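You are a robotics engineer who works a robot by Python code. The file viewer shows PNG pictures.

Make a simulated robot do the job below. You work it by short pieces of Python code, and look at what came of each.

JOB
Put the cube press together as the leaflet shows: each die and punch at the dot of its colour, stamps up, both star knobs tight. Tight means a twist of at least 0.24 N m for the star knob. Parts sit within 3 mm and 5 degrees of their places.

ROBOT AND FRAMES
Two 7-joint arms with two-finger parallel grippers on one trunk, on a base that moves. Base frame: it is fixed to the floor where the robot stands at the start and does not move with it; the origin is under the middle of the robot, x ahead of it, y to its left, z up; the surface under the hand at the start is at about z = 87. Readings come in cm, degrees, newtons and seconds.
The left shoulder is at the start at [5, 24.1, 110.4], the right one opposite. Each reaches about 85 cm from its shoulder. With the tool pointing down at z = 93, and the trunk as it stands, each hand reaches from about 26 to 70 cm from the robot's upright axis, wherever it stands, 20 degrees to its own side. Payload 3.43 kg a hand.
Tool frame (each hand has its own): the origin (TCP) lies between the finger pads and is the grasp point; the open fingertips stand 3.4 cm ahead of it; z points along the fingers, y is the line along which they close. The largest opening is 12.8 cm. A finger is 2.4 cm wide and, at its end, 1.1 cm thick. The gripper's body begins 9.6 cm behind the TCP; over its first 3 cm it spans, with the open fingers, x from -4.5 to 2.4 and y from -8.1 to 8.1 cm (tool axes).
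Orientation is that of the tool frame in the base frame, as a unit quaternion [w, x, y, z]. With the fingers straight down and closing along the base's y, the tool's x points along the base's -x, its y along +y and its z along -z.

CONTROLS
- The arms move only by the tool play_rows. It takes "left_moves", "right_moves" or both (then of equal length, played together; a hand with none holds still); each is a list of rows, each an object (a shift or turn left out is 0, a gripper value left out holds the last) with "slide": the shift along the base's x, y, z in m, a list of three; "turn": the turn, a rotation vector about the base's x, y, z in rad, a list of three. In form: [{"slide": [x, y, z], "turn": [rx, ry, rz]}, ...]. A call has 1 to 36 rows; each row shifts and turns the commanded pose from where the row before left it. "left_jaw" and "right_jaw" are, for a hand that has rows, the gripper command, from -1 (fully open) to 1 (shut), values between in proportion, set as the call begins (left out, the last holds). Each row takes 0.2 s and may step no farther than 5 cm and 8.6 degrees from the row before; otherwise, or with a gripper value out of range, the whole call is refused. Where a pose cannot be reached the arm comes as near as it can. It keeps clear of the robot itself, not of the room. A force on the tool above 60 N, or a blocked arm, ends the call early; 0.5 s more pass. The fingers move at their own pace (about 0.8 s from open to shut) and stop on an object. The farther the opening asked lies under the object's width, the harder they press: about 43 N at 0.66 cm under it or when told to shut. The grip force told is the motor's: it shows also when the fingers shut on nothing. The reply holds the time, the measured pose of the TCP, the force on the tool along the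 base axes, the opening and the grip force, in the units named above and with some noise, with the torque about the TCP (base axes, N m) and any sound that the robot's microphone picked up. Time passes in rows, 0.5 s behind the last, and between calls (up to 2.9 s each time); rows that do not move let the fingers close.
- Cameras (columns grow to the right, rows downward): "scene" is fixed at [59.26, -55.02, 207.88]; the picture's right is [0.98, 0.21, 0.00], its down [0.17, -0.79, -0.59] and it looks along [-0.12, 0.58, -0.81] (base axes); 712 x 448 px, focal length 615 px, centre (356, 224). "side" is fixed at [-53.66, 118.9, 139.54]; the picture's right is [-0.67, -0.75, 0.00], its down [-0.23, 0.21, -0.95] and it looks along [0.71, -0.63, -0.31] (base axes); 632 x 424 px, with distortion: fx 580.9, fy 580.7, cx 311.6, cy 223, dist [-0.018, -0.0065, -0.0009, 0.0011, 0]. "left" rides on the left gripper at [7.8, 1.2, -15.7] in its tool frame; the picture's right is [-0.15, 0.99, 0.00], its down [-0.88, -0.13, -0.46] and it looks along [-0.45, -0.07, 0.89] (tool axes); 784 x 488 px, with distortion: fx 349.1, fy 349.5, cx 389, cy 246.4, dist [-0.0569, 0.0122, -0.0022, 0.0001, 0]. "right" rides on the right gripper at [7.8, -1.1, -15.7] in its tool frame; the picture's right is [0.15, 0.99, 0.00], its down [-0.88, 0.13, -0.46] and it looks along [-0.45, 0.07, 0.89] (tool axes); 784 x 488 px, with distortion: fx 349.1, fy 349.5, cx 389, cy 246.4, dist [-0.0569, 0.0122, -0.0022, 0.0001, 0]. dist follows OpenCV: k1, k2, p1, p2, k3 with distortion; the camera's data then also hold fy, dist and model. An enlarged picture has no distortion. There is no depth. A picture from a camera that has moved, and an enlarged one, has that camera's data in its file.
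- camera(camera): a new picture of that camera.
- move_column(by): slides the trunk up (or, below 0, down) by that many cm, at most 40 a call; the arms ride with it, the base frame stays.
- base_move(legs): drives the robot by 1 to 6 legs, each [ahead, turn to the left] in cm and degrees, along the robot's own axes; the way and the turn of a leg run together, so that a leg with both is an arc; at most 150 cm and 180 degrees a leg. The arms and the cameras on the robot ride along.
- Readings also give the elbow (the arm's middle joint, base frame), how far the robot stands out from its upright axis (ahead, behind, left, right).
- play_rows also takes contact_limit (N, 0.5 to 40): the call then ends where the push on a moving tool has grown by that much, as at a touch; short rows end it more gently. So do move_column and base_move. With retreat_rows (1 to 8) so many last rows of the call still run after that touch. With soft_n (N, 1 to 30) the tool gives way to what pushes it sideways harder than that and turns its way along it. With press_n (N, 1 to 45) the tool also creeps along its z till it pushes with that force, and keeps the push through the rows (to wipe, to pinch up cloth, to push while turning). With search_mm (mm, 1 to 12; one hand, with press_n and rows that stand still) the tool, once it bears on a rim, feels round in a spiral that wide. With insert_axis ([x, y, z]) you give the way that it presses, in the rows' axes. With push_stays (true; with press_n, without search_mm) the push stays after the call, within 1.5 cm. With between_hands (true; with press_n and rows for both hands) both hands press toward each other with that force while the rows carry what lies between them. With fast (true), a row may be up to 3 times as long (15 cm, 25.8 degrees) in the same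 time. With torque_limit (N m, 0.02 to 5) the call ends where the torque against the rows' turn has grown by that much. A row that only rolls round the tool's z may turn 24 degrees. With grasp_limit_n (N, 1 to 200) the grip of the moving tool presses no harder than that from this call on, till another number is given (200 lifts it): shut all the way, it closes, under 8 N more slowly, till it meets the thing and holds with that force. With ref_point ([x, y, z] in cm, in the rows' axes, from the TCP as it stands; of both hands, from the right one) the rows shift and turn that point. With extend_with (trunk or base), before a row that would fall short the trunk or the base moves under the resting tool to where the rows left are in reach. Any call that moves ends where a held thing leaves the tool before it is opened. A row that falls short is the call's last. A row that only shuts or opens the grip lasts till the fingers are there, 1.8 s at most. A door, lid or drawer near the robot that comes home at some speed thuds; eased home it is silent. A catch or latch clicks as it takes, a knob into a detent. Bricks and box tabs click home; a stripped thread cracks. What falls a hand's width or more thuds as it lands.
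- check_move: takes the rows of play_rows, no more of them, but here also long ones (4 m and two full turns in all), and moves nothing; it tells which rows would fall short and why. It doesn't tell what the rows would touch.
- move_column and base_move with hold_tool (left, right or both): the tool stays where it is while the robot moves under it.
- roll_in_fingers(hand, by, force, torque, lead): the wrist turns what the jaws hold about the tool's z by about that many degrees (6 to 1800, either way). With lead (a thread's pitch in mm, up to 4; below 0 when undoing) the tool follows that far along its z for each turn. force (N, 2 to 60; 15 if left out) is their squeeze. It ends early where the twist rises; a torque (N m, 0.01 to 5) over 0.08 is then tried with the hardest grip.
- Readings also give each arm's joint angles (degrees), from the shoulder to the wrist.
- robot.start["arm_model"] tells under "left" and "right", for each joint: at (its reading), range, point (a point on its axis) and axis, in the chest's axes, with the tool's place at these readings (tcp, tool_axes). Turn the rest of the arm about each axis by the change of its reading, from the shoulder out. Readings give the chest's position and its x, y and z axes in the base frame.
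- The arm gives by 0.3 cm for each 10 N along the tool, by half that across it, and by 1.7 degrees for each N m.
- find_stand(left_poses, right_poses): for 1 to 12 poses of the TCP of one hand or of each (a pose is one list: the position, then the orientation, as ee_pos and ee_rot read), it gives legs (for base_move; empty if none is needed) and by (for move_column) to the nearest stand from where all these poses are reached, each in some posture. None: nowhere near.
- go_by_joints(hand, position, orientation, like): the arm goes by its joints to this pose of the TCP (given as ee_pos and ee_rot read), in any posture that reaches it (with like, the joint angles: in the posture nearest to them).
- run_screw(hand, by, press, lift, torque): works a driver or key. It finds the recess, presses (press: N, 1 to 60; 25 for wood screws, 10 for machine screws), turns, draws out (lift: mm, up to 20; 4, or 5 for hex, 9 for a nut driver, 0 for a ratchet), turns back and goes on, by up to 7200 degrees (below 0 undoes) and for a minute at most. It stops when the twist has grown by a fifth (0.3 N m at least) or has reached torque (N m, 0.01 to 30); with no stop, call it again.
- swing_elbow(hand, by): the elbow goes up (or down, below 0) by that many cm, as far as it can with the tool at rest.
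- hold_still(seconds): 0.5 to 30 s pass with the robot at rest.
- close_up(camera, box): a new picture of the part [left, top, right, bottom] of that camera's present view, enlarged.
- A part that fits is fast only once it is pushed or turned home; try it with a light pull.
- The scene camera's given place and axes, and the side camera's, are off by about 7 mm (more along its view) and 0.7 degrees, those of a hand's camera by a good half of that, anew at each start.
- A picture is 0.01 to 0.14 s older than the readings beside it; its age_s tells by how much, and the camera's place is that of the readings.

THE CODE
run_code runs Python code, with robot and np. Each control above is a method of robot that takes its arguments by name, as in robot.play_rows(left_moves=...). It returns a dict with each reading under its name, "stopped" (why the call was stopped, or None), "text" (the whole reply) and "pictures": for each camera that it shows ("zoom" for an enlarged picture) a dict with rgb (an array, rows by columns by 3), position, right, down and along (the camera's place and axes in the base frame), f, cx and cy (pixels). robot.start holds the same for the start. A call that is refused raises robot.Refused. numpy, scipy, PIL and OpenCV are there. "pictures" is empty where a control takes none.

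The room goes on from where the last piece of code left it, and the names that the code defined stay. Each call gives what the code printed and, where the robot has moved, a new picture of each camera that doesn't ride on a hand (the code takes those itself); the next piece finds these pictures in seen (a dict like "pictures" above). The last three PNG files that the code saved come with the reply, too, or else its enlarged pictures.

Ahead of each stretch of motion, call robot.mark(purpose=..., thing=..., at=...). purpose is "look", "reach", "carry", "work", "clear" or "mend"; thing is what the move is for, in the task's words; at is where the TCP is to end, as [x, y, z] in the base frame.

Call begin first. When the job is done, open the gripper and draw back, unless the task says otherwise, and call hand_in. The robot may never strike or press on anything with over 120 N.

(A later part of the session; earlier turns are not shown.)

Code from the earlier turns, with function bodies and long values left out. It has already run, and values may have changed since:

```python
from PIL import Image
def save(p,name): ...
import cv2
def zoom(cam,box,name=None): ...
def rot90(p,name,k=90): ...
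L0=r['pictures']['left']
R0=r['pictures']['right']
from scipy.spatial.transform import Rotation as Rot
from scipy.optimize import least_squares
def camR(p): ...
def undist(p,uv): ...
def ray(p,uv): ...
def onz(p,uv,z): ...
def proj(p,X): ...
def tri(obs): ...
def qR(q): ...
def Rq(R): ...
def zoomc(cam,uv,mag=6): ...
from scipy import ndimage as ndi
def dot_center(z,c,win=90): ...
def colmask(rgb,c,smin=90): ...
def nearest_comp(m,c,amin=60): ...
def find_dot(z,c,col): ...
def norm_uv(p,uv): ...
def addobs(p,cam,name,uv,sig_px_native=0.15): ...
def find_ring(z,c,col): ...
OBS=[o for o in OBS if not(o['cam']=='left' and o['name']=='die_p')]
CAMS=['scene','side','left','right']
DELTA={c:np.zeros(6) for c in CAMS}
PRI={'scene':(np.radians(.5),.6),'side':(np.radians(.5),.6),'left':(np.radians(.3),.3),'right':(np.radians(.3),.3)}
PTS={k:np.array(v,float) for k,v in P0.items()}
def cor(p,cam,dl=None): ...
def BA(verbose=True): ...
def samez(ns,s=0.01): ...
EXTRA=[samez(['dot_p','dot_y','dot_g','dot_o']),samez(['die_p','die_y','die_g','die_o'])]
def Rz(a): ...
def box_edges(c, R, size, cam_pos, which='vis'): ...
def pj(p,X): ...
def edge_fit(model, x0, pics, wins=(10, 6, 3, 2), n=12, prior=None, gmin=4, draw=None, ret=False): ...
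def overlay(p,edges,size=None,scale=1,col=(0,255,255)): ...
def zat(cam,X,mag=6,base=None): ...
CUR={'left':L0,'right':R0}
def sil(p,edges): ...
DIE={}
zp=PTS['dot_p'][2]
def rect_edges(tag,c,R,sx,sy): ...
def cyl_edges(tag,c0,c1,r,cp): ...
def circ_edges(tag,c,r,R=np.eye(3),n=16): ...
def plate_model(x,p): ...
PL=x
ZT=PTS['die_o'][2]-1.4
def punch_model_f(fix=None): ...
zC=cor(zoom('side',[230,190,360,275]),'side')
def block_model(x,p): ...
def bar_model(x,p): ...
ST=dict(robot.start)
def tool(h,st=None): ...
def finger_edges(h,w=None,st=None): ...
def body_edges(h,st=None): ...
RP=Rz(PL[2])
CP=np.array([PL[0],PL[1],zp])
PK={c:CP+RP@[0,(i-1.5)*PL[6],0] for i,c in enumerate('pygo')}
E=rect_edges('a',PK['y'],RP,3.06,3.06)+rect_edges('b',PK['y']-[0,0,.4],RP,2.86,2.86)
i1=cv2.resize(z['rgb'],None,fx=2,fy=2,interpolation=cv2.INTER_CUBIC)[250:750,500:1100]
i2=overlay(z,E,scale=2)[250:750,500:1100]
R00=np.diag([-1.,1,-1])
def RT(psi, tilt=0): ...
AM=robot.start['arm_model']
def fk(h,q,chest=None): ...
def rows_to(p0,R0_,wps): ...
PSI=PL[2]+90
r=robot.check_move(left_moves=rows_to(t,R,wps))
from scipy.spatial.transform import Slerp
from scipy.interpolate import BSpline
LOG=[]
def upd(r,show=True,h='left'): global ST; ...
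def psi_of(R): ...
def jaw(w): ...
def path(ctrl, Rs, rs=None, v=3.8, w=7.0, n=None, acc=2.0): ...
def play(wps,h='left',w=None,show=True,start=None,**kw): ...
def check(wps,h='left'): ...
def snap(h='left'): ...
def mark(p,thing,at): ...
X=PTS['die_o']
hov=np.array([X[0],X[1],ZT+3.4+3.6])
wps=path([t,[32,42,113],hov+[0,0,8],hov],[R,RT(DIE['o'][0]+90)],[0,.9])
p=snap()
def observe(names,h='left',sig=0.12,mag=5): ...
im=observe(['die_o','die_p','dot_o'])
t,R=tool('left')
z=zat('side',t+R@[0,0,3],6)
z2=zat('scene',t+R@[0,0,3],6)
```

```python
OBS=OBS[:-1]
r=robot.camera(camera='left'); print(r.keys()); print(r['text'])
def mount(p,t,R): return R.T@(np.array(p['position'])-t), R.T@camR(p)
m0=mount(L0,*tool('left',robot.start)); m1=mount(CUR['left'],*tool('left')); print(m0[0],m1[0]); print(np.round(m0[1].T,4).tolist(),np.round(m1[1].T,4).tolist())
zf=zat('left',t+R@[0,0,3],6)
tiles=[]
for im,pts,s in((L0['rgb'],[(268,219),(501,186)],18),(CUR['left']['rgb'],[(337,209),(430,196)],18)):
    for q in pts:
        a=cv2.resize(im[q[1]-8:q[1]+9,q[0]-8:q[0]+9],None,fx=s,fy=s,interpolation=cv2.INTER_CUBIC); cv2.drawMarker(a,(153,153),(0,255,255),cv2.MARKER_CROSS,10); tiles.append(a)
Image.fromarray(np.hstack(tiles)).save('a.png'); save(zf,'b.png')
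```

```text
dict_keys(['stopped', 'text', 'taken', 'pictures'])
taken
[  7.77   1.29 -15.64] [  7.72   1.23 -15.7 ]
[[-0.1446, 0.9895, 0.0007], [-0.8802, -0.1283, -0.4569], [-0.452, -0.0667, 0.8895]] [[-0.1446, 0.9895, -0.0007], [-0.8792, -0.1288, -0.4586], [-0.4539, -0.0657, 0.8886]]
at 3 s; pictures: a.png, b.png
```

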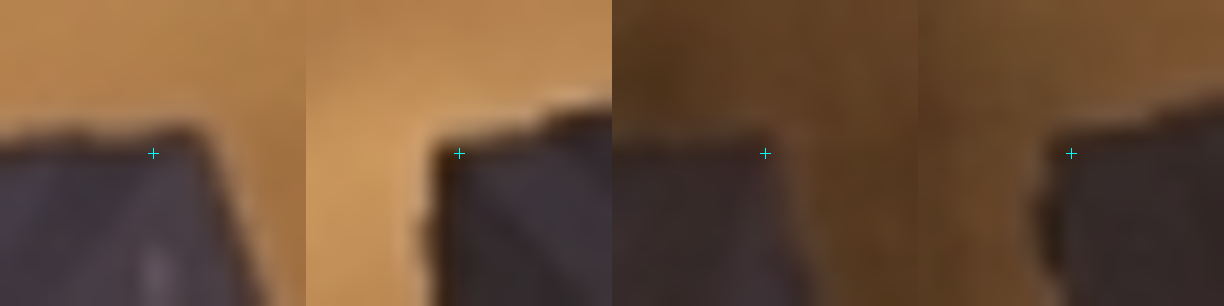

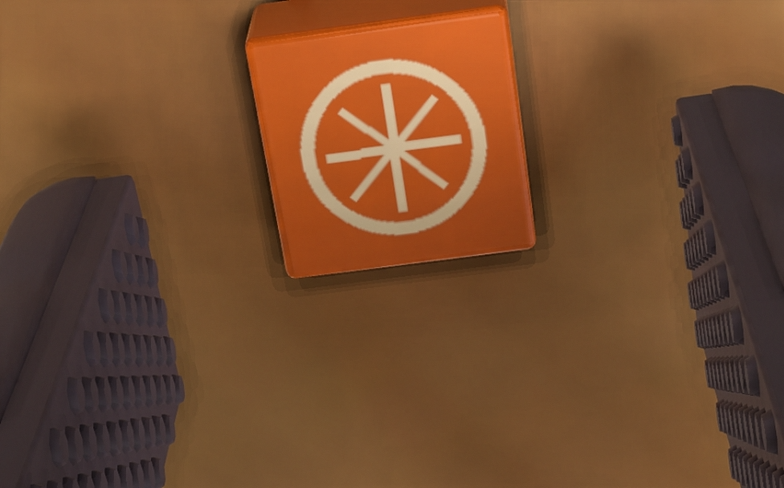

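```python
MS=[m0,m1]
def MNT():
    m=np.mean([a for a,b in MS]+[np.array([7.8,1.18,-15.7])]*2,0); M=Rot.from_matrix([b for a,b in MS]).mean().as_matrix(); return m,M
FOBS=[(norm_uv(L0,(270.7,217.5)),-1,12.8,.3/349),(norm_uv(L0,(499.6,185.2)),1,12.8,.3/349),(norm_uv(zf['raw'],(131,177)),-1,5.01,.3/349),(norm_uv(zf['raw'],(677,99)),1,5.01,.3/349)]
FP=np.array([1.15,.1,3.35]); NU={}
def BA(verbose=True,show=None):
    global FP
    names=sorted({o['name'] for o in OBS}); key=lambda o:(o['cam'],)+tuple(np.round(o['pos'],2))
    poses=sorted({key(o) for o in OBS if o['cam'] in('left','right')}); m,M=MNT()
    x0=np.concatenate([DELTA[c] for c in CAMS]+[PTS[n] for n in names]+[FP]+[NU.get(k,np.zeros(6)) for k in poses]); o1=24+3*len(names)
    ci=np.array([CAMS.index(o['cam']) for o in OBS]); ni=np.array([names.index(o['name']) for o in OBS]); pi=np.array([poses.index(key(o)) if key(o) in poses else len(poses) for o in OBS])
    OR=np.array([o['R'] for o in OBS]);OP=np.array([o['pos'] for o in OBS]);ON=np.array([o['n'] for o in OBS]);OS=np.array([o['sig'] for o in OBS])
    def res(x,split=False):
        Dm=x[:24].reshape(4,6); Pm=x[24:o1].reshape(-1,3); fp=x[o1:o1+3]; N=np.vstack([x[o1+3:].reshape(-1,6),np.zeros(6)])
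        d=Dm[ci]+N[pi]; c=np.einsum('nji,nj->ni',OR,Pm[ni]-OP)-d[:,3:]; c=Rot.from_rotvec(d[:,:3]).inv().apply(c)
        r=(c[:,:2]/c[:,2:]-ON)/OS[:,None]
        if split: return r
        out=list(r.ravel()); D=dict(zip(CAMS,Dm)); P=dict(zip(names,Pm))
        for k in CAMS: out+=list(D[k][:3]/PRI[k][0])+list(D[k][3:]/PRI[k][1])
        out+=list((N[:-1,:3]/np.radians(.04)).ravel())+list((N[:-1,3:]/.02).ravel())
        dl=D['left']; RL=Rot.from_rotvec(dl[:3]).as_matrix()
        for n,s,w,sg in FOBS:
            c=RL.T@(M.T@(np.array([fp[0],s*(w/2+fp[1]),fp[2]])-m)-dl[3:]); out+=list((c[:2]/c[2]-n)/sg)
        out+=list((fp-[1.15,.1,3.33])/[.08,.15,.07])
        for f in EXTRA: out+=list(np.atleast_1d(f(P,D)))
        return np.array(out)
    s=least_squares(res,x0,loss='soft_l1',f_scale=2.0,x_scale='jac'); x=s.x
    cov=np.linalg.inv(s.jac.T@s.jac); sd=np.sqrt(np.diag(cov)); FP=x[o1:o1+3]
    for i,k in enumerate(poses): NU[k]=x[o1+3+6*i:o1+9+6*i]
    for i,c in enumerate(CAMS):
        DELTA[c]=x[6*i:6*i+6]
        if verbose and (show is None or c in show): print(c,np.degrees(DELTA[c][:3]),DELTA[c][3:],'sd',np.degrees(sd[6*i:6*i+3]),sd[6*i+3:6*i+6])
    for i,n in enumerate(names):
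        PTS[n]=x[24+3*i:27+3*i]
        if verbose and (show is None or n in show): print(n,PTS[n],sd[24+3*i:27+3*i])
    r=res(x,True); print('FP',FP,'pitch %.3f'%(np.linalg.norm(PTS['dot_o']-PTS['dot_p'])/3),'rms %.2f'%np.sqrt((r**2).mean()),[(o['cam'],o['name'],np.round(e,1)) for o,e in zip(OBS,r) if np.abs(e).max()>3])
BA()
z=zat('left',PTS['die_o'],5); X=PTS['die_o']
model=lambda x,p:box_edges([x[0],x[1],X[2]],Rz(x[2]),(x[3],x[4],1.4),p['position'])
print(edge_fit(model,[X[0],X[1],DIE['o'][0],2.76,2.76],[z],wins=(14,8,4)))
Image.fromarray(overlay(z,finger_edges('left'),scale=1.5)).save('a.png')
```

```text
scene [0.24 0.29 0.39] [-0.37 -0.25 -0.63] sd [0.11 0.12 0.1 ] [0.33 0.32 0.28]
side [-0.53  0.13 -0.12] [-0.07 -0.04 -0.35] sd [0.1  0.12 0.06] [0.27 0.25 0.28]
left [-0.23  0.19  0.17] [ 0.02 -0.31  0.52] sd [0.15 0.09 0.08] [0.03 0.09 0.1 ]
right [-0.04  0.12 -0.16] [-0.15 -0.02 -0.12] sd [0.08 0.09 0.1 ] [0.09 0.1  0.13]
die_g [45.23 52.71 88.55] [0.06 0.09 0.15]
die_o [34.45 45.3  88.55] [0.04 0.07 0.15]
die_p [36.85 53.01 88.55] [0.05 0.09 0.15]
die_y [43.   67.81 88.55] [0.07 0.12 0.15]
dot_g [21.32 37.45 88.66] [0.04 0.05 0.15]
dot_o [20.12 41.46 88.66] [0.03 0.06 0.15]
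dot_p [23.71 29.42 88.66] [0.04 0.04 0.15]
dot_y [22.51 33.43 88.66] [0.04 0.05 0.15]
FP [1.15 0.09 3.32] pitch 4.189 rms 0.25 []
(array([ 34.46,  45.33, -23.06,   2.76,   2.73]), 0.29010826014477537, 108)
at 3 s; pictures: a.png
```

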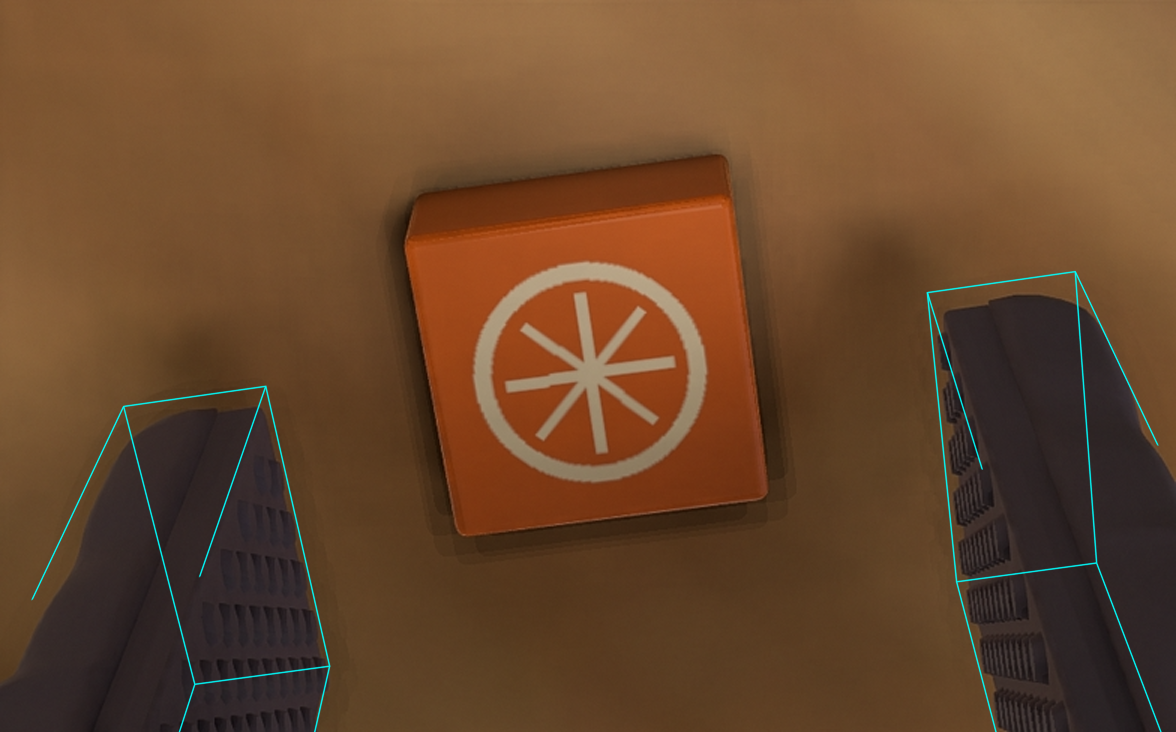

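```python
print(CUR['left']['position'],z['raw']['position'],np.round(camR(CUR['left']),4).tolist(),np.round(camR(z['raw']),4).tolist())
pr=robot.camera(camera='right')['pictures']['right']; print(R0['position'],pr['position'],np.round(camR(R0),4).tolist(),np.round(camR(pr),4).tolist())
print(mount(z['raw'],*tool('left')))
```

```text
[ 30.2   38.8  110.14] [ 30.2   38.8  110.14] [[-0.8595, 0.4553, 0.2324], [0.5112, 0.7641, 0.3935], [0.0016, 0.457, -0.8895]] [[-0.8595, 0.4553, 0.2324], [0.5112, 0.7641, 0.3935], [0.0016, 0.457, -0.8895]]
[ 22.87  -0.55 128.5 ] [ 22.87  -0.57 128.5 ] [[-0.1457, 0.881, 0.4502], [0.9893, 0.1298, 0.0662], [-0.0002, 0.455, -0.8905]] [[-0.1456, 0.8809, 0.4503], [0.9893, 0.1296, 0.0663], [0.0, 0.4551, -0.8904]]
(array([  7.72,   1.23, -15.7 ]), array([[-0.14, -0.88, -0.45],
       [ 0.99, -0.13, -0.07],
       [-0.  , -0.46,  0.89]]))
at 3 s; pictures: none, as the robot has not moved
```

```python
MFIX=MNT()
def MNT(): return MFIX
def toolc(h='left',fresh=True):
    if fresh: snap(h)
    p=CUR[h]; m,M=MFIX; R=camR(p)@M.T; return np.array(p['position'])-R@m,R
def line(p1,R1,n=None,v=3.0,acc=1.5,start=None):
    t,R=start or toolc(); return path([t,p1],[R,R1],v=v,n=n,acc=acc)
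def go(p1,R1,n=None,v=3.0,acc=1.5,**kw):
    s=toolc(); r=play(line(p1,R1,n,v,acc,s),start=s,**kw); t,R=toolc(); print('   cam-derived',t,'psi %.2f'%psi_of(R),'err',t-np.array(p1),'rot err',np.degrees(Rot.from_matrix(R@R1.T).as_rotvec())); return r
def grip(w,**kw):
    a=dict(left_moves=[{}],left_jaw=jaw(w)); return upd(robot.play_rows(**a,**kw))
ZT=PTS['die_o'][2]-1.4
go([34.46,45.32,ZT+3.4+.55],RT(67.1),n=4)
grip(0,grasp_limit_n=20)
t,R=toolc(); print(t,psi_of(R))
z=zat('left',t+R@[0,0,3],5); save(z,'a.png')
z=zat('side',t+R@[0,0,3],6); save(z,'b.png')
```

```text
t 4.3 stopped None | pos [34.29 45.23 91.1 ] psi 67.16 z [ 0.  0. -1.] F [-0.1, 0.0, 0.2] T [0.01, 0.0, 0.01] w 5.02 gf 0.0
  extra {"left joints allow a turn about the tool's z of": [80.0, -290.0]}
   cam-derived [34.29 45.17 91.07] psi 67.01 err [-0.17 -0.15 -0.03] rot err [-0.1   0.08 -0.09]
t 6.2 stopped None | pos [34.42 45.2  91.11] psi 67.16 z [ 0.  0. -1.] F [0.1, 0.5, 0.3] T [-0.03, -0.03, 0.0] w 2.7 gf 20.7
  extra {'left_mean force': [0.02, 0.01, 0.2], 'right_mean force': [-0.12, 0.19, -0.07], "left joints allow a turn about the tool's z of": [80.0, -290.0]}
[34.53 45.42 91.05] 67.0279694954897
at 6 s; pictures: scene, side, a.png, b.png
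```

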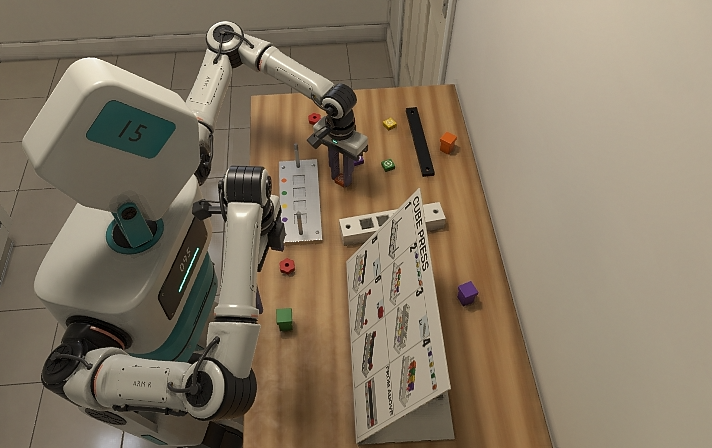

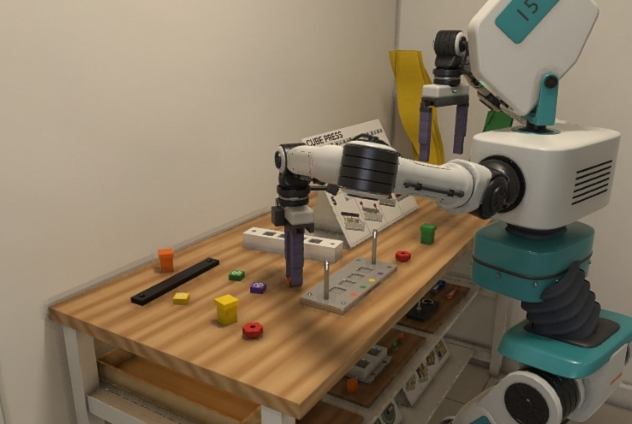

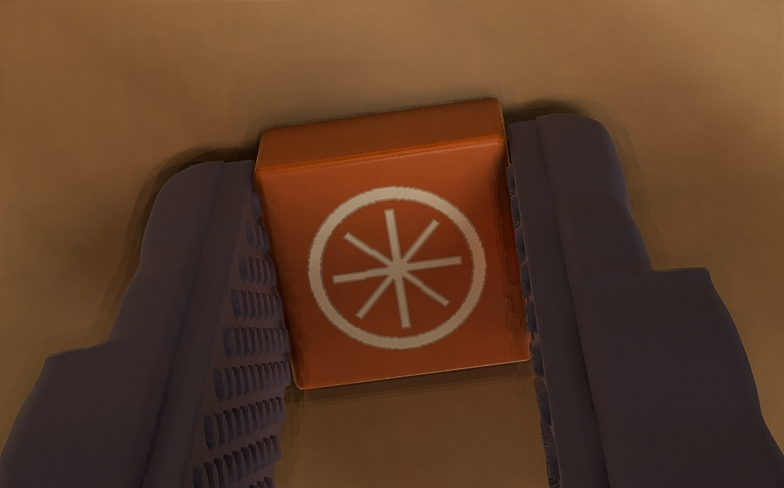

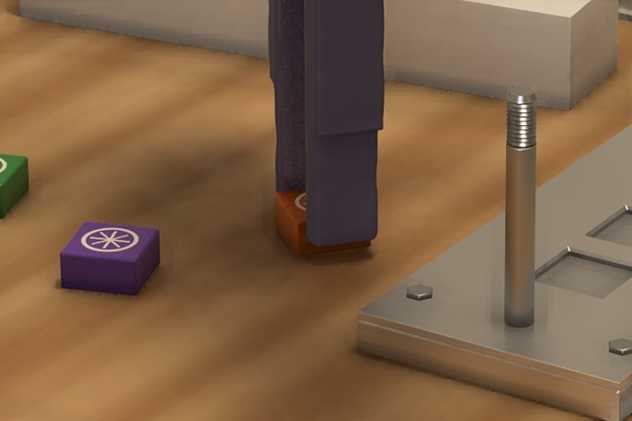

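```python
print(CUR['left']['position']); p=snap(); print(CUR['left']['position'],toolc()); save(p,'a.png')
n0=len(OBS); im=observe(['die_p','die_g']); OBS=OBS[:n0]
for r in LOG: print(r['time_s'],r['left_ee_pos'],r['left_ee_rot'],fk('left',r['left_joint angles'],np.array(r['chest position']))[0],r['chest position'],r['robot x, y, heading'],r['right_ee_pos'])
```

```text
[ 30.39  38.75 106.74]
[ 30.39  38.75 106.74] (array([34.53, 45.42, 91.05]), array([[-0.39, -0.92, -0.  ],
       [-0.92,  0.39, -0.  ],
       [ 0.  ,  0.  , -1.  ]]))
die_p none
die_g none
3.0 [34.26, 45.45, 94.43] [-0.001, -0.556, 0.831, 0.0] [34.21 45.57 94.45] [-0.02, 0.01, 110.47] [-0.13, -0.06, 0.2] [30.5, 0.57, 112.9]
4.3 [34.29, 45.23, 91.1] [0.001, -0.553, 0.833, 0.001] [34.33 45.2  91.11] [-0.02, 0.02, 110.47] [-0.13, -0.06, 0.2] [30.5, 0.58, 112.89]
6.2 [34.42, 45.2, 91.11] [0.001, -0.553, 0.833, 0.001] [34.25 45.14 91.14] [-0.19, -0.07, 110.3] [-0.13, -0.06, 0.2] [30.49, 0.58, 112.88]
at 6 s; pictures: a.png
```

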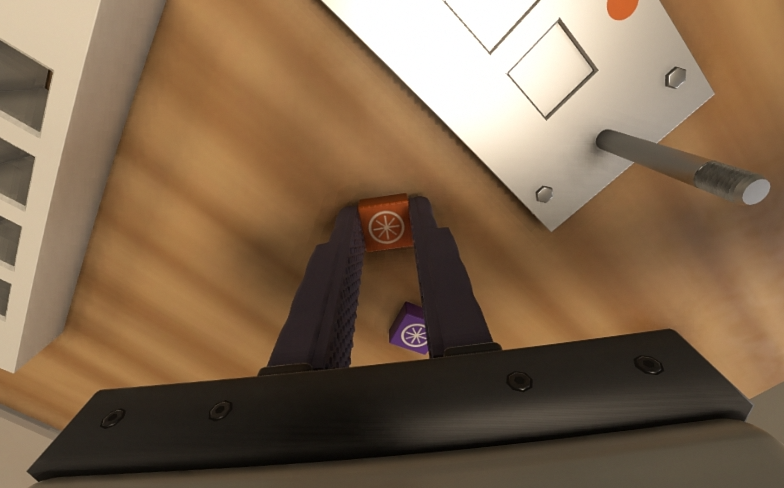

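```python
import inspect
def BA(verbose=True,show=None,sr=.05,st=.08):
    global FP
    names=sorted({o['name'] for o in OBS}); key=lambda o:(o['cam'],)+tuple(np.round(o['pos'],2))
    poses=sorted({key(o) for o in OBS if o['cam'] in('left','right')}); m,M=MNT()
    x0=np.concatenate([DELTA[c] for c in CAMS]+[PTS[n] for n in names]+[FP]+[NU.get(k,np.zeros(6)) for k in poses]); o1=24+3*len(names)
    ci=np.array([CAMS.index(o['cam']) for o in OBS]); ni=np.array([names.index(o['name']) for o in OBS]); pi=np.array([poses.index(key(o)) if key(o) in poses else len(poses) for o in OBS])
    OR=np.array([o['R'] for o in OBS]);OP=np.array([o['pos'] for o in OBS]);ON=np.array([o['n'] for o in OBS]);OS=np.array([o['sig'] for o in OBS])
    def res(x,split=False):
        Dm=x[:24].reshape(4,6); Pm=x[24:o1].reshape(-1,3); fp=x[o1:o1+3]; N=np.vstack([x[o1+3:].reshape(-1,6),np.zeros(6)])
        d=Dm[ci]+N[pi]; c=np.einsum('nji,nj->ni',OR,Pm[ni]-OP)-d[:,3:]; c=Rot.from_rotvec(d[:,:3]).inv().apply(c)
        r=(c[:,:2]/c[:,2:]-ON)/OS[:,None]
        if split: return r
        out=list(r.ravel()); D=dict(zip(CAMS,Dm)); P=dict(zip(names,Pm))
        for k in CAMS: out+=list(D[k][:3]/PRI[k][0])+list(D[k][3:]/PRI[k][1])
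        out+=list((N[:-1,:3]/np.radians(sr)).ravel())+list((N[:-1,3:]/st).ravel())
        dl=D['left']; RL=Rot.from_rotvec(dl[:3]).as_matrix()
        for n,s,w,sg in FOBS:
            c=RL.T@(M.T@(np.array([fp[0],s*(w/2+fp[1]),fp[2]])-m)-dl[3:]); out+=list((c[:2]/c[2]-n)/sg)
        out+=list((fp-[1.15,.1,3.33])/[.08,.15,.07])
        for f in EXTRA: out+=list(np.atleast_1d(f(P,D)))
        return np.array(out)
    s=least_squares(res,x0,loss='soft_l1',f_scale=2.0,x_scale='jac'); x=s.x
    cov=np.linalg.inv(s.jac.T@s.jac); sd=np.sqrt(np.diag(cov)); FP=x[o1:o1+3]
    for i,k in enumerate(poses): NU[k]=x[o1+3+6*i:o1+9+6*i]
    for i,c in enumerate(CAMS):
        DELTA[c]=x[6*i:6*i+6]
        if verbose and (show is None or c in show): print(c,np.degrees(DELTA[c][:3]),DELTA[c][3:],'sd',np.degrees(sd[6*i:6*i+3]),sd[6*i+3:6*i+6])
    for i,n in enumerate(names):
        PTS[n]=x[24+3*i:27+3*i]
        if verbose and (show is None or n in show): print(n,PTS[n],sd[24+3*i:27+3*i])
    r=res(x,True); print('FP',FP,'pitch %.3f'%(np.linalg.norm(PTS['dot_o']-PTS['dot_p'])/3),'rms %.2f'%np.sqrt((r**2).mean()),[(o['cam'],o['name'],np.round(e,1)) for o,e in zip(OBS,r) if np.abs(e).max()>3])
EXTRA.append(lambda P,D:(np.linalg.norm(P['dot_o']-P['dot_p'])-12.6)/.02)
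BA(); print({k:(np.degrees(v[:3]),v[3:]) for k,v in NU.items()})
zp=PTS['dot_p'][2]; ZT=PTS['die_o'][2]-1.4
rawA=zoom('scene',[255,135,375,250]); rawB=zoom('side',[290,220,420,320]); rawR=zoom('right',[570,80,784,220])
kR=[k for k in NU if k[0]=='right'][0]
pics=[cor(rawA,'scene'),cor(rawB,'side'),cor(rawR,'right',DELTA['right']+NU[kR])]
x,e,n=edge_fit(plate_model,PL+[.12,-.03,0,0,0,0,0,0,0,0],pics,wins=(5,3,2)); print(np.round(x,3),e,n); PL=x
dm=np.mean([PTS['dot_'+c] for c in 'pygo'],0); print('dots local',Rz(x[2]).T@(dm-[x[0],x[1],zp]))
save(zoom('left',[400,0,784,239]),'a.png')
```

```text
scene [0.29 0.24 0.41] [-0.24 -0.09 -0.59] sd [0.11 0.12 0.1 ] [0.34 0.31 0.28]
side [-0.49  0.18 -0.13] [-0.18  0.12 -0.41] sd [0.1  0.13 0.06] [0.27 0.24 0.22]
left [-0.06  0.19  0.15] [ 0.02 -0.23  0.54] sd [0.16 0.11 0.09] [0.04 0.09 0.1 ]
right [ 0.02  0.17 -0.16] [-0.18 -0.01 -0.03] sd [0.09 0.1  0.11] [0.12 0.13 0.15]
die_g [45.22 52.74 88.47] [0.09 0.09 0.13]
die_o [34.44 45.33 88.47] [0.08 0.08 0.13]
die_p [36.83 53.05 88.47] [0.09 0.09 0.13]
die_y [42.98 67.85 88.47] [0.1  0.11 0.13]
dot_g [21.3  37.48 88.58] [0.08 0.07 0.13]
dot_o [20.1  41.5  88.58] [0.08 0.07 0.13]
dot_p [23.7  29.44 88.58] [0.08 0.07 0.13]
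dot_y [22.5  33.46 88.58] [0.08 0.07 0.13]
FP [1.13 0.09 3.31] pitch 4.197 rms 0.23 []
{('left', np.float64(17.32), np.float64(28.74), np.float64(133.67)): (array([-0.01, -0.  ,  0.01]), array([0.03, 0.03, 0.03])), ('left', np.float64(30.2), np.float64(38.8), np.float64(110.14)): (array([ 0.  ,  0.01, -0.01]), array([ 0.03, -0.03, -0.01])), ('right', np.float64(22.87), np.float64(-0.55), np.float64(128.5)): (array([ 0.,  0., -0.]), array([-0.01, -0.  , -0.  ]))}
[25.54 36.52 16.58  9.94 25.95  1.59  4.2   3.09 21.58  0.49] 0.2884063496691618 814
dots local [-3.78  0.03  0.  ]
at 6 s; pictures: a.png
```

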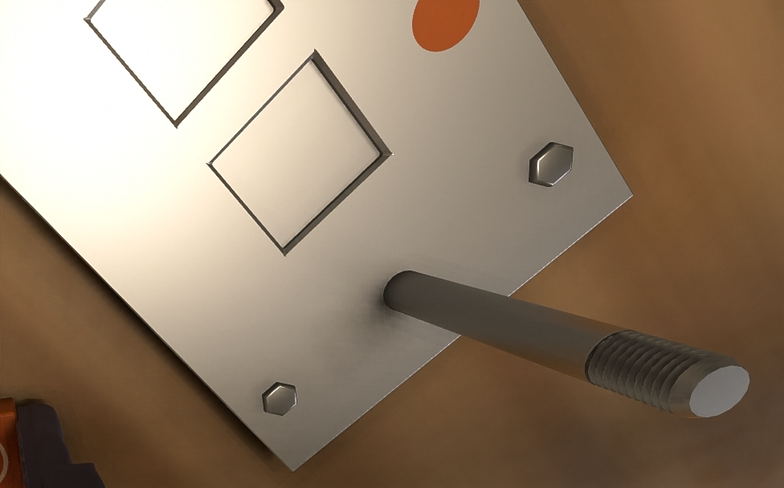

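```python
CP=np.array([PL[0],PL[1],zp]); YP=16.62; RP=Rz(YP); PSI=YP+90
SLOT={c:(i-1.5)*4.2 for i,c in enumerate('pygo')}
def plate_edges(c,R,p,pockets='pygo',posts=(-1,1),dots='pygo',outline=True,h0=0.3,h1=6.3):
    E=[]
    if outline: E+=rect_edges('pl',c,R,9.96,25.96)
    for k in pockets: E+=rect_edges('pk'+k,c+R@[0,SLOT[k],0],R,3.1,3.1)
    for s in posts: E+=cyl_edges('post%d'%s,c+R@[0,s*10.8,h0],c+R@[0,s*10.8,h1],.495,p['position'])
    for k in dots: E+=circ_edges('d'+k,c+R@[-3.79,SLOT[k],0],DOTR,R,12)
    return E
DOTR=.75
def zbox(box,h='left'):
    raw=zoom(h,box); z=cor(raw,h); z['raw']=raw; return z
def fit_plate(pics,wins=(10,6,3,2),name=None,**kw):
    T=lambda x:(CP+x[:3],Rot.from_rotvec(np.radians(x[3:6])).as_matrix()@RP)
    model=lambda x,p:plate_edges(*T(x),p,**kw)
    x,e,n=edge_fit(model,np.zeros(6),pics,wins=wins,prior=lambda x:np.r_[x[:3]/.3,x[3:5]/.03,x[5]/.15])
    print('plate offset',np.round(x,3).tolist(),'res %.2f'%e,n)
    if name: Image.fromarray(np.vstack([overlay(p,model(x,p)) for p in pics])).save(name)
    return T(x)
z1=zbox([400,0,784,239]); c,R=fit_plate([z1],name='a.png',pockets='go',posts=(1,),dots='o')
t,Rt=toolc(False); zd=zat('left',t+Rt@[0,0,3],5)
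def held_die(zd,t,Rt,depth,col):
    X=t+Rt@[0,0,depth]; q=find_ring(zd,pj(zd,X)[0],col); o,d=ray(zd,q); 
    s=(depth-(o-t)@Rt[:,2])/(d@Rt[:,2]); X=o+s*d
    model=lambda x,p:[e for e in box_edges(X,Rz(x[0]),(x[1],x[1],1.4),p['position']) if e[0][0]!='v']
    x,e,n=edge_fit(model,[psi_of(Rt),2.76],[zd],wins=(8,4,3))
    return X,x,model
dep=t[2]-(c[2]-CP[2]+PTS['die_o'][2]); print('depth',dep)
X,x,model=held_die(zd,t,Rt,dep,'o'); print(X,'in tool',Rt.T@(X-t),x,psi_of(Rt)); Image.fromarray(overlay(zd,model(x,zd))).save('b.png')
```

```text
plate offset [0.139, 0.088, 0.133, -0.001, -0.003, -0.866] res 0.62 102
Traceback (most recent call last):
  File "code24", line 22, in <module>
    t,Rt=toolc(False); zd=zat('left',t+Rt@[0,0,3],5)
         ~~~~~^^^^^^^
  File "code21", line 5, in toolc
    if fresh: snap(h)
              ~~~~^^^
  File "code16", line 35, in snap
    CUR[h]=robot.camera(camera=h)['pictures'][h]; return cor(CUR[h],h)
           ~~~~~~~~~~~~^^^^^^^^^^
Refused: no such camera
at 6 s; pictures: a.png
```

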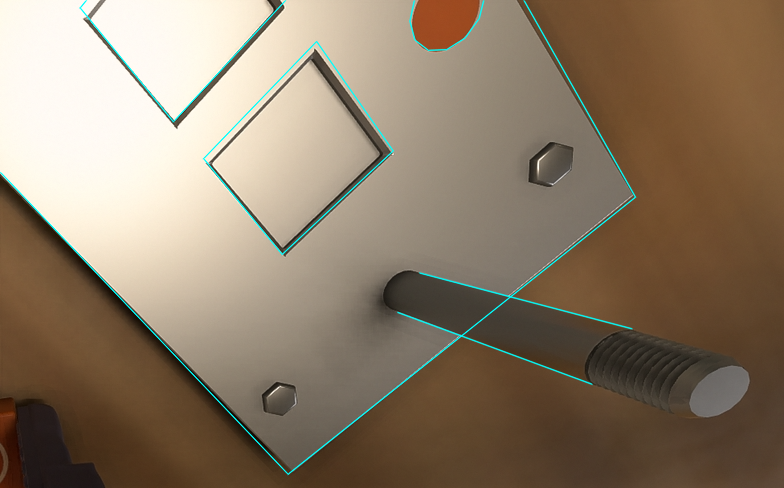

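```python
def gradmap(p,s=1.0,cap=10):
    g=p['rgb'].astype(np.float32); gx=ndi.gaussian_filter(g,(s,s,0),order=(0,1,0)); gy=ndi.gaussian_filter(g,(s,s,0),order=(1,0,0)); return gx,gy
def coarse(model,x0,pics,idx,grids,cap=12):
    import itertools
    data=[]
    for p in pics:
        gx,gy=gradmap(p); E=model(np.array(x0,float),p)
        def samp(E):
            P=[];N=[]
            for k,A,B in E:
                n=max(2,min(10,int(np.linalg.norm(B-A)*3))); s=np.linspace(.15,.85,n)[:,None]; P.append(A+(B-A)*s); N.append(np.tile(B-A,(n,1)))
            return np.vstack(P),np.vstack(N)
        P,N=samp(E); q=pj(p,P); tq=pj(p,P+N*1e-3)-q; tq/=np.linalg.norm(tq,axis=1)[:,None]; J=[]
        for i in idx:
            x=np.array(x0,float); x[i]+=.01; J.append((pj(p,samp(model(x,p))[0])-q)/.01)
        H,W=gx.shape[:2]; ok=(q[:,0]>15)&(q[:,0]<W-15)&(q[:,1]>15)&(q[:,1]<H-15)
        data.append((gx,gy,q[ok],np.c_[-tq[:,1],tq[:,0]][ok],np.array(J)[:,ok]))
    G=np.array(list(itertools.product(*grids))); S=np.zeros(len(G))
    for gx,gy,q,nr,J in data:
        H,W=gx.shape[:2]
        for a in range(0,len(G),2000):
            Q=np.round(q[None]+np.einsum('gi,ipk->gpk',G[a:a+2000],J)).astype(int); xs=np.clip(Q[...,0],0,W-1); ys=np.clip(Q[...,1],0,H-1)
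            d=np.linalg.norm(gx[ys,xs]*nr[None,:,0,None]+gy[ys,xs]*nr[None,:,1,None],axis=2); S[a:a+2000]+=np.tanh(d/cap).sum(1)
    x=np.array(x0,float); x[list(idx)]+=G[np.argmax(S)]; return x
def fit_plate(pics,wins=(2,2),name=None,rng=.4,**kw):
    T=lambda x:(CP+x[:3],Rot.from_rotvec(np.radians(x[3:6])).as_matrix()@RP)
    model=lambda x,p:plate_edges(*T(x),p,**kw); g=np.arange(-rng,rng+.01,.03)
    x0=coarse(model,np.zeros(6),pics,(0,1,2,5),(g,g,np.arange(-.3,.31,.06),(-.2,0,.2)))
    x,e,n=edge_fit(model,x0,pics,wins=wins,prior=lambda x:np.r_[x[:3]/.3,x[3:5]/.03,x[5]/.1])
    print('coarse',x0,'plate offset',np.round(x,3).tolist(),'res %.2f'%e,n)
    if name: Image.fromarray(np.vstack([overlay(p,model(x,p)) for p in pics])).save(name)
    return T(x)
c,R=fit_plate([z1],name='a.png',pockets='go',posts=(1,),dots='o')
t,Rt=toolc(fresh=False); zd=zat('left',t+Rt@[0,0,3],5)
def held_die(zd,t,Rt,depth,col):
    X=t+Rt@[0,0,depth]; q=find_ring(zd,pj(zd,X)[0],col); o,d=ray(zd,q); 
    s=(depth-(o-t)@Rt[:,2])/(d@Rt[:,2]); X=o+s*d
    model=lambda x,p:[e for e in box_edges(X,Rz(x[0]),(x[1],x[1],1.4),p['position']) if e[0][0]!='v']
    x,e,n=edge_fit(model,[psi_of(Rt),2.76],[zd],wins=(8,4,3))
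    return X,x,model
dep=t[2]-(c[2]-CP[2]+PTS['die_o'][2]); print('depth',dep)
X,x,model=held_die(zd,t,Rt,dep,'o'); print(X,'in tool',Rt.T@(X-t),x,psi_of(Rt)); Image.fromarray(overlay(zd,model(x,zd))).save('b.png')
```

```text
coarse [ 0.17  0.26 -0.06  0.    0.    0.  ] plate offset [0.123, 0.269, -0.15, -0.002, 0.005, -0.178] res 0.38 123
depth 2.7300254527978893
numpy/_core/fromnumeric.py:3860: RuntimeWarning: Mean of empty slice.
  return _methods._mean(a, axis=axis, dtype=dtype,
numpy/_core/_methods.py:144: RuntimeWarning: invalid value encountered in scalar divide
  ret = ret.dtype.type(ret / rcount)
[nan nan nan] in tool [nan nan nan] [67.03  2.76] 67.0279694954897
at 6 s; pictures: a.png, b.png
```

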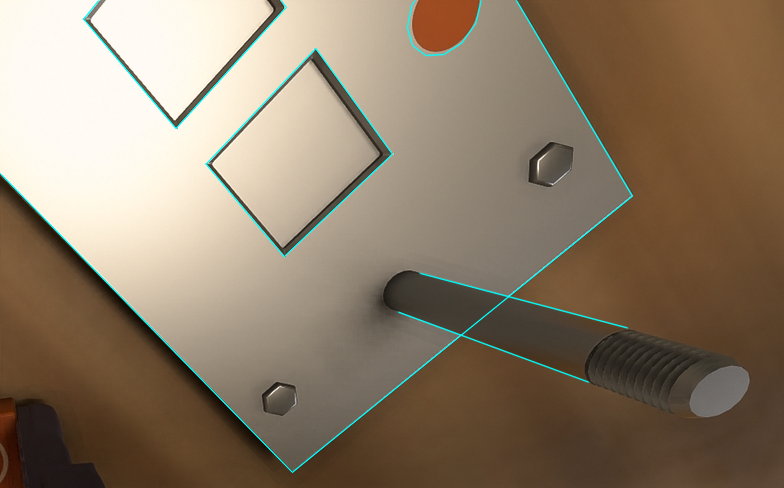

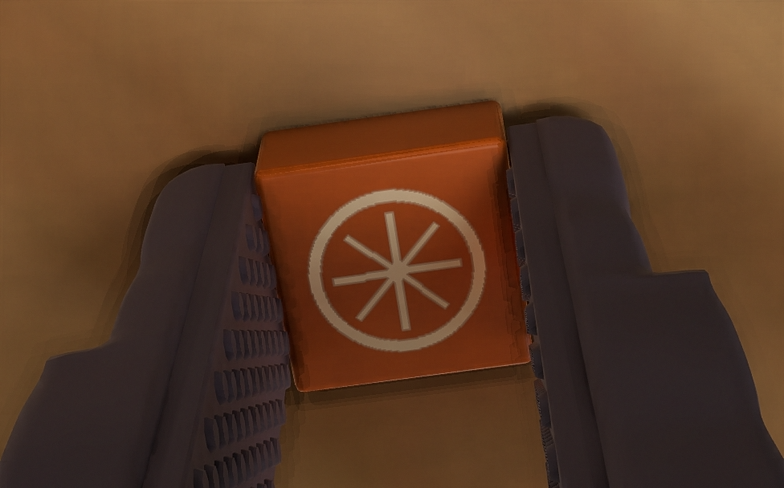

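```python
DOTR=.7
def find_ring(z,c,col):
    rgb=cv2.GaussianBlur(z['rgb'],(0,0),0.8); g=rgb.astype(float).min(2); best=None
    for th in range(30,220,8):
        cs,hier=cv2.findContours((g>th).astype(np.uint8),cv2.RETR_CCOMP,cv2.CHAIN_APPROX_NONE)
        for i,cn in enumerate(cs):
            if len(cn)<60 or hier[0][i][3]!=-1 or hier[0][i][2]==-1: continue
            (x,y),(a,b),an=cv2.fitEllipse(cn)
            if np.hypot(x-c[0],y-c[1])>max(40,a/2): continue
            t=np.radians(an); d=cn[:,0,:]-[x,y]; u=d@[np.cos(t),np.sin(t)]; v=d@[-np.sin(t),np.cos(t)]
            e=np.std(np.hypot(u/(a/2),v/(b/2)))
            if e<0.04 and (best is None or e<best[0]): best=(e,np.array([x,y]),(a,b))
    return None if best is None else best[1]
X,x,model=held_die(zd,t,Rt,2.68,'o'); print(X,'in tool',Rt.T@(X-t),x,psi_of(Rt)); INH=Rt.T@(X-t)
EST=[np.array([34.41,45.18,91.14]),RT(67.1)]
def readpose():
    a,Ra=tool('left'); b,Rb=toolc(); return (a+b)/2,Rot.from_matrix([Ra,Rb]).mean().as_matrix()
def run(wps,**kw):
    global EST
    r=play(wps,start=tuple(EST),**kw); t,R=readpose()
    if r['stopped'] is None and 'press_n' not in kw: EST=[np.array(wps[-1][0],float),wps[-1][1]]
    else: EST=[t,wps[-1][1] if np.degrees(Rot.from_matrix(R@wps[-1][1].T).magnitude())<.5 else R]
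    print('   read',t,'- est',t-EST[0],'rot',np.degrees(Rot.from_matrix(R@EST[1].T).as_rotvec())); return r
def go(p1,R1=None,n=None,v=3.0,acc=1.5,**kw):
    R1=EST[1] if R1 is None else R1
    return run(path([EST[0],p1],[EST[1],R1],v=v,n=n,acc=acc),**kw)
def slot(c): return CP+RP@[0,SLOT[c],0]
def carry_die(c,via=None):
    Rg=RT(PSI); tgt=slot(c)+[0,0,1.4+.7]-Rg@INH; t=EST[0]
    mark('carry',NAME[c]+' die',tgt-[0,0,1])
    ctrl=[t,t+[0,0,4.5]]+([] if via is None else [via])+[tgt+RP@[3.5,0,3.2],tgt+[0,0,2.5],tgt]
    return run(path(ctrl,[EST[1],Rg],[.1,.7],v=3.2))
NAME=dict(o='orange',g='green',y='yellow',p='purple')
carry_die('o'); save(CUR['left'],'a.png')
```

```text
[34.58 45.55 88.37] in tool [-0.14  0.    2.68] [67.14  2.71] 67.0279694954897
t 8.7 stopped None | pos [24.01 42.36 93.26] psi 106.35 z [-0.  0. -1.] F [0.3, 0.1, -0.6] T [0.03, 0.01, 0.0] w 2.7 gf 20.6
  extra {"left joints allow a turn about the tool's z of": [120.0, -240.0]}
   read [23.96 42.4  93.26] - est [ 0.19 -0.02 -0.09] rot [ 0.2   0.08 -0.4 ]
at 9 s; pictures: scene, side, a.png
```

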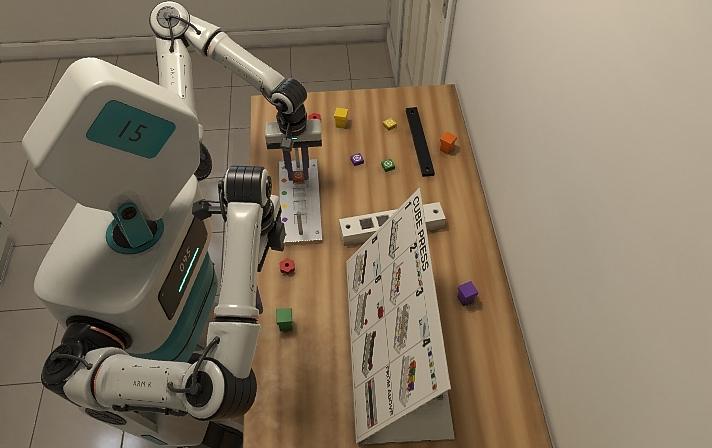

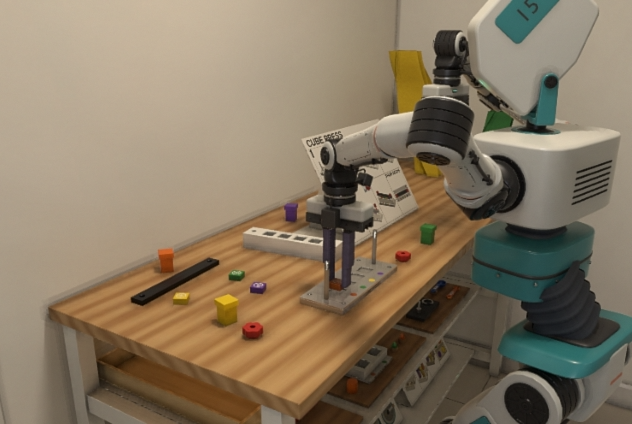

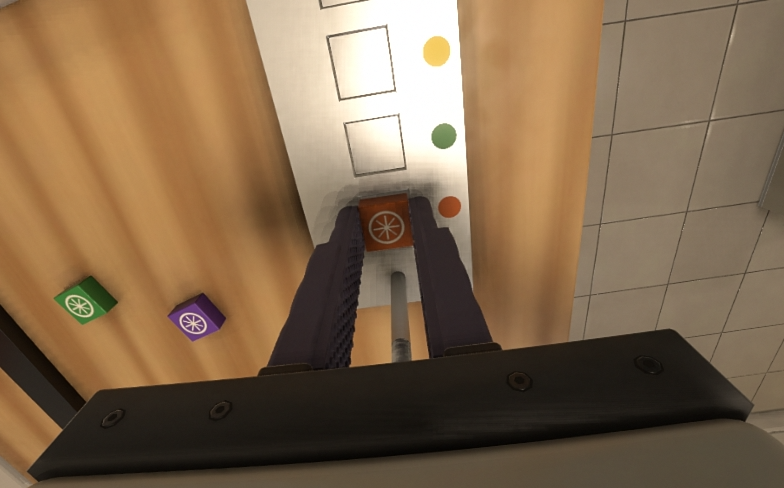

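```python
snap(); print(toolc(fresh=False)[0])
im=observe(['dot_o','dot_g','dot_y','die_g','die_p']); Image.fromarray(im).save('c.png'); BA(show=['left','dot_o','die_p','die_g','die_y'])
def refresh():
    global CP,zp,ZT,YP,RP,PSI
    D=np.array([PTS['dot_'+c] for c in 'pygo']); u=D[3]-D[0]+(D[2]-D[1])/3; YP=np.degrees(np.arctan2(u[1],u[0]))-90; RP=Rz(YP); PSI=YP+90
    CP=D.mean(0)+RP@[3.79,-.01,0]; zp=CP[2]; ZT=zp-1.5; print('CP',CP,'yaw %.2f'%YP)
refresh()
def align_die(col,pockets,dots,posts=(),box=[270,20,530,270]):
    z1=zbox(box); c,R=fit_plate([z1],name='a.png',pockets=pockets,posts=posts,dots=dots,outline=False,h1=3)
    t,Rt=toolc(fresh=False); zd=zat('left',t+Rt@[0,0,3],5)
    X,x,model=held_die(zd,t,Rt,INH[2],col); pk=c+R@[0,SLOT[col],0]
    dyaw=(np.degrees(np.arctan2(R[1,0],R[0,0]))-x[0]+45)%90-45
    print('in tool',Rt.T@(X-t),'die->pocket',pk-X+[0,0,1.4],'dyaw %.2f'%dyaw,'true tcp',t-(c-CP))
    Image.fromarray(overlay(zd,model(x,zd)+rect_edges('p',pk,R,3.1,3.1))).save('b.png')
    return pk-X+[0,0,1.4],dyaw,t-(c-CP)
d,dy,tt=align_die('o','yg','ygo',(1,),[240,20,560,300])
```

```text
[23.92 42.45 93.27]
dot_o pred [390.5  248.42] seen [383.76 259.26] err cm [0.05 0.15 0.  ]
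dot_g pred [390.87 250.42] seen [384.35 265.28] err cm [0.04 0.17 0.  ]
dot_y pred [389.22 247.94] seen [383.52 262.38] err cm [0.03 0.14 0.  ]
die_g pred [402.48 240.77] seen [397.76 243.62] err cm [0.09 0.07 0.  ]
die_p pred [403.83 240.52] seen [398.18 244.6 ] err cm [0.1  0.09 0.  ]
left [-0.17  0.14  0.13] [ 0.04 -0.29  0.51] sd [0.14 0.07 0.08] [0.03 0.09 0.1 ]
die_g [45.27 52.74 88.49] [0.07 0.08 0.12]
die_p [36.87 53.06 88.49] [0.06 0.08 0.12]
die_y [43.04 67.85 88.49] [0.08 0.1  0.12]
dot_o [20.12 41.53 88.6 ] [0.06 0.07 0.12]
FP [1.15 0.09 3.32] pitch 4.196 rms 0.38 []
CP [25.55 36.57 88.6 ] yaw 16.55
coarse [ 0.02  0.11 -0.12  0.    0.   -0.2 ] plate offset [0.034, 0.101, -0.067, 0.001, 0.008, -0.085] res 0.33 231
in tool [-0.12  0.01  2.68] die->pocket [-0.07  0.14 -0.66] dyaw 0.04 true tcp [23.88 42.34 93.34]
at 9 s; pictures: c.png, a.png, b.png
```

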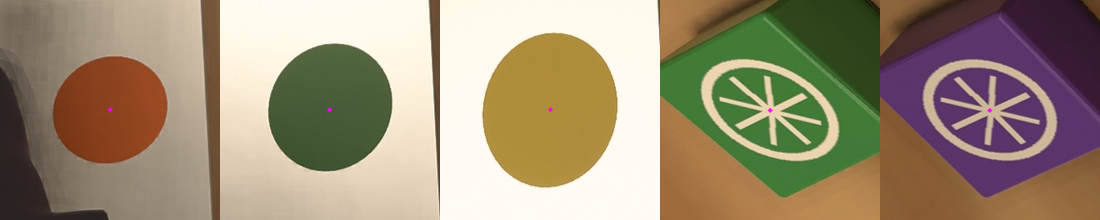

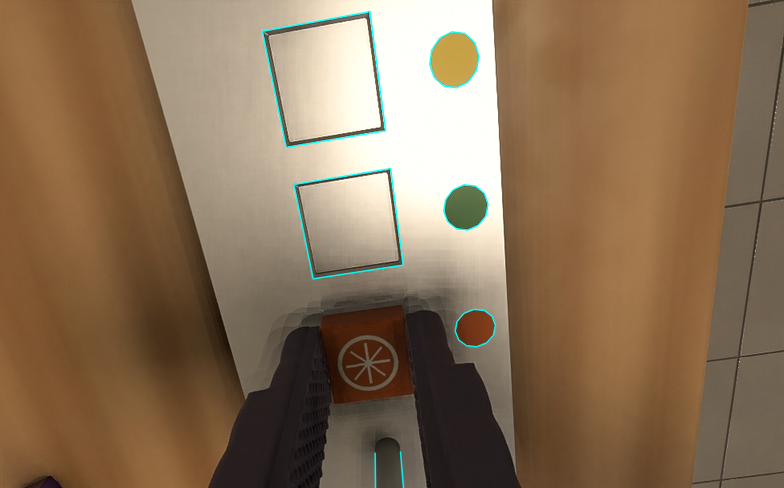

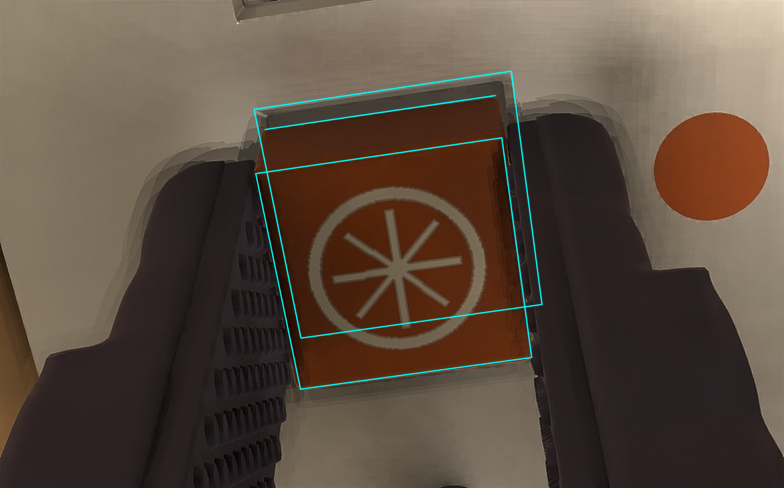

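```python
EST[0]=tt.copy()
def seat(d,dyaw,depth,first=.35,limit=6,step=.25,extra=.25):
    t=EST[0].copy(); R1=Rz(dyaw)@EST[1]; p1=t+[d[0],d[1],d[2]+first]; zf=t[2]+d[2]-depth
    wps=[(p1,R1)]; n=int(np.ceil((p1[2]-zf+extra)/step))
    wps+=[(np.array([p1[0],p1[1],z]),R1) for z in np.linspace(p1[2],zf-extra,n+1)[1:]]
    r=run(wps,contact_limit=limit); print('expected seat z %.2f'%zf,'now %.2f'%EST[0][2]); return r
r=seat(d,dy,.3); print(r['text'])
z1=zbox([240,20,560,300]); c,R=fit_plate([z1],name='a.png',pockets='yg',posts=(1,),dots='ygo',outline=False,h1=3)
t,Rt=toolc(fresh=False); print('true tcp',t-(c-CP))
zd=zat('left',t+Rt@[0,0,3],5); X,x,model=held_die(zd,t,Rt,INH[2],'o'); print('die rel plate',R.T@(X-c)-[0,SLOT['o'],0])
save(zd,'b.png'); save(zat('side',slot('o'),6),'c.png')
```

```text
t 10.3 stopped stopped in row 5 (left hand): the force on the tool changed by as much as was asked; the commanded pose now lies on the row's line, as far along as the tool got | pos [23.77 42.5  92.38] psi 106.26 z [-0.  0. -1.] F [0.8, 0.6, 0.8] T [-0.01, 0.02, -0.01] w 2.7 gf 21.5
  extra {"left joints allow a turn about the tool's z of": [120.0, -240.0], 'stopped in row 5 (left hand)': "the force on the tool changed by as much as was asked; the commanded pose now lies on the row's line, as far along as the tool got"}
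   read [23.83 42.46 92.38] - est [0. 0. 0.] rot [0. 0. 0.]
expected seat z 92.38 now 92.38
time_s: 10.3
left_ee_pos: [23.77, 42.5, 92.38]
left_ee_rot: [-0.001, 0.8, -0.6, -0.002]
left_force: [0.8, 0.6, 0.8]
left_wrist_torque: [-0.01, 0.02, -0.01]
left_gripper_width: 2.7
left_grasp_force: 21.5
left_joint angles: [34.8, 126.6, -40.3, 135.5, -68.3, 70.1, -55.0]
left_elbow: [-3.74, 49.98, 125.55]
right_ee_pos: [30.5, 0.58, 112.89]
right_ee_rot: [0.0, 0.0, 1.0, 0.0]
right_force: [-0.5, -0.7, 0.3]
right_wrist_torque: [0.0, 0.02, -0.01]
right_gripper_width: 12.82
right_grasp_force: 0.0
right_joint angles: [113.4, 7.6, -64.4, 95.2, -61.7, 114.0, -80.8]
right_elbow: [33.07, -26.28, 123.24]
left joints allow a turn about the tool's z of: [120.0, -240.0]
trunk travel left (down, up): [-27.4, 12.7]
robot x, y, heading: [-0.13, -0.06, 0.2]
stands out: [39.4, 28.0, 56.7, 32.4]
chest position: [-0.19, -0.07, 110.3]
chest axes: [[1.0, 0.0, 0.0], [0.0, 1.0, 0.0], [0.0, 0.0, 1.0]]
stopped in row 5 (left hand): the force on the tool changed by as much as was asked; the commanded pose now lies on the row's line, as far along as the tool got
coarse [ 0.08 -0.07 -0.06  0.    0.    0.  ] plate offset [0.073, -0.065, -0.051, 0.001, 0.007, -0.056] res 0.31 221
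true tcp [23.82 42.49 92.43]
die rel plate [ 0.01 -0.    1.15]
at 10 s; pictures: scene, side, a.png, b.png, c.png
```

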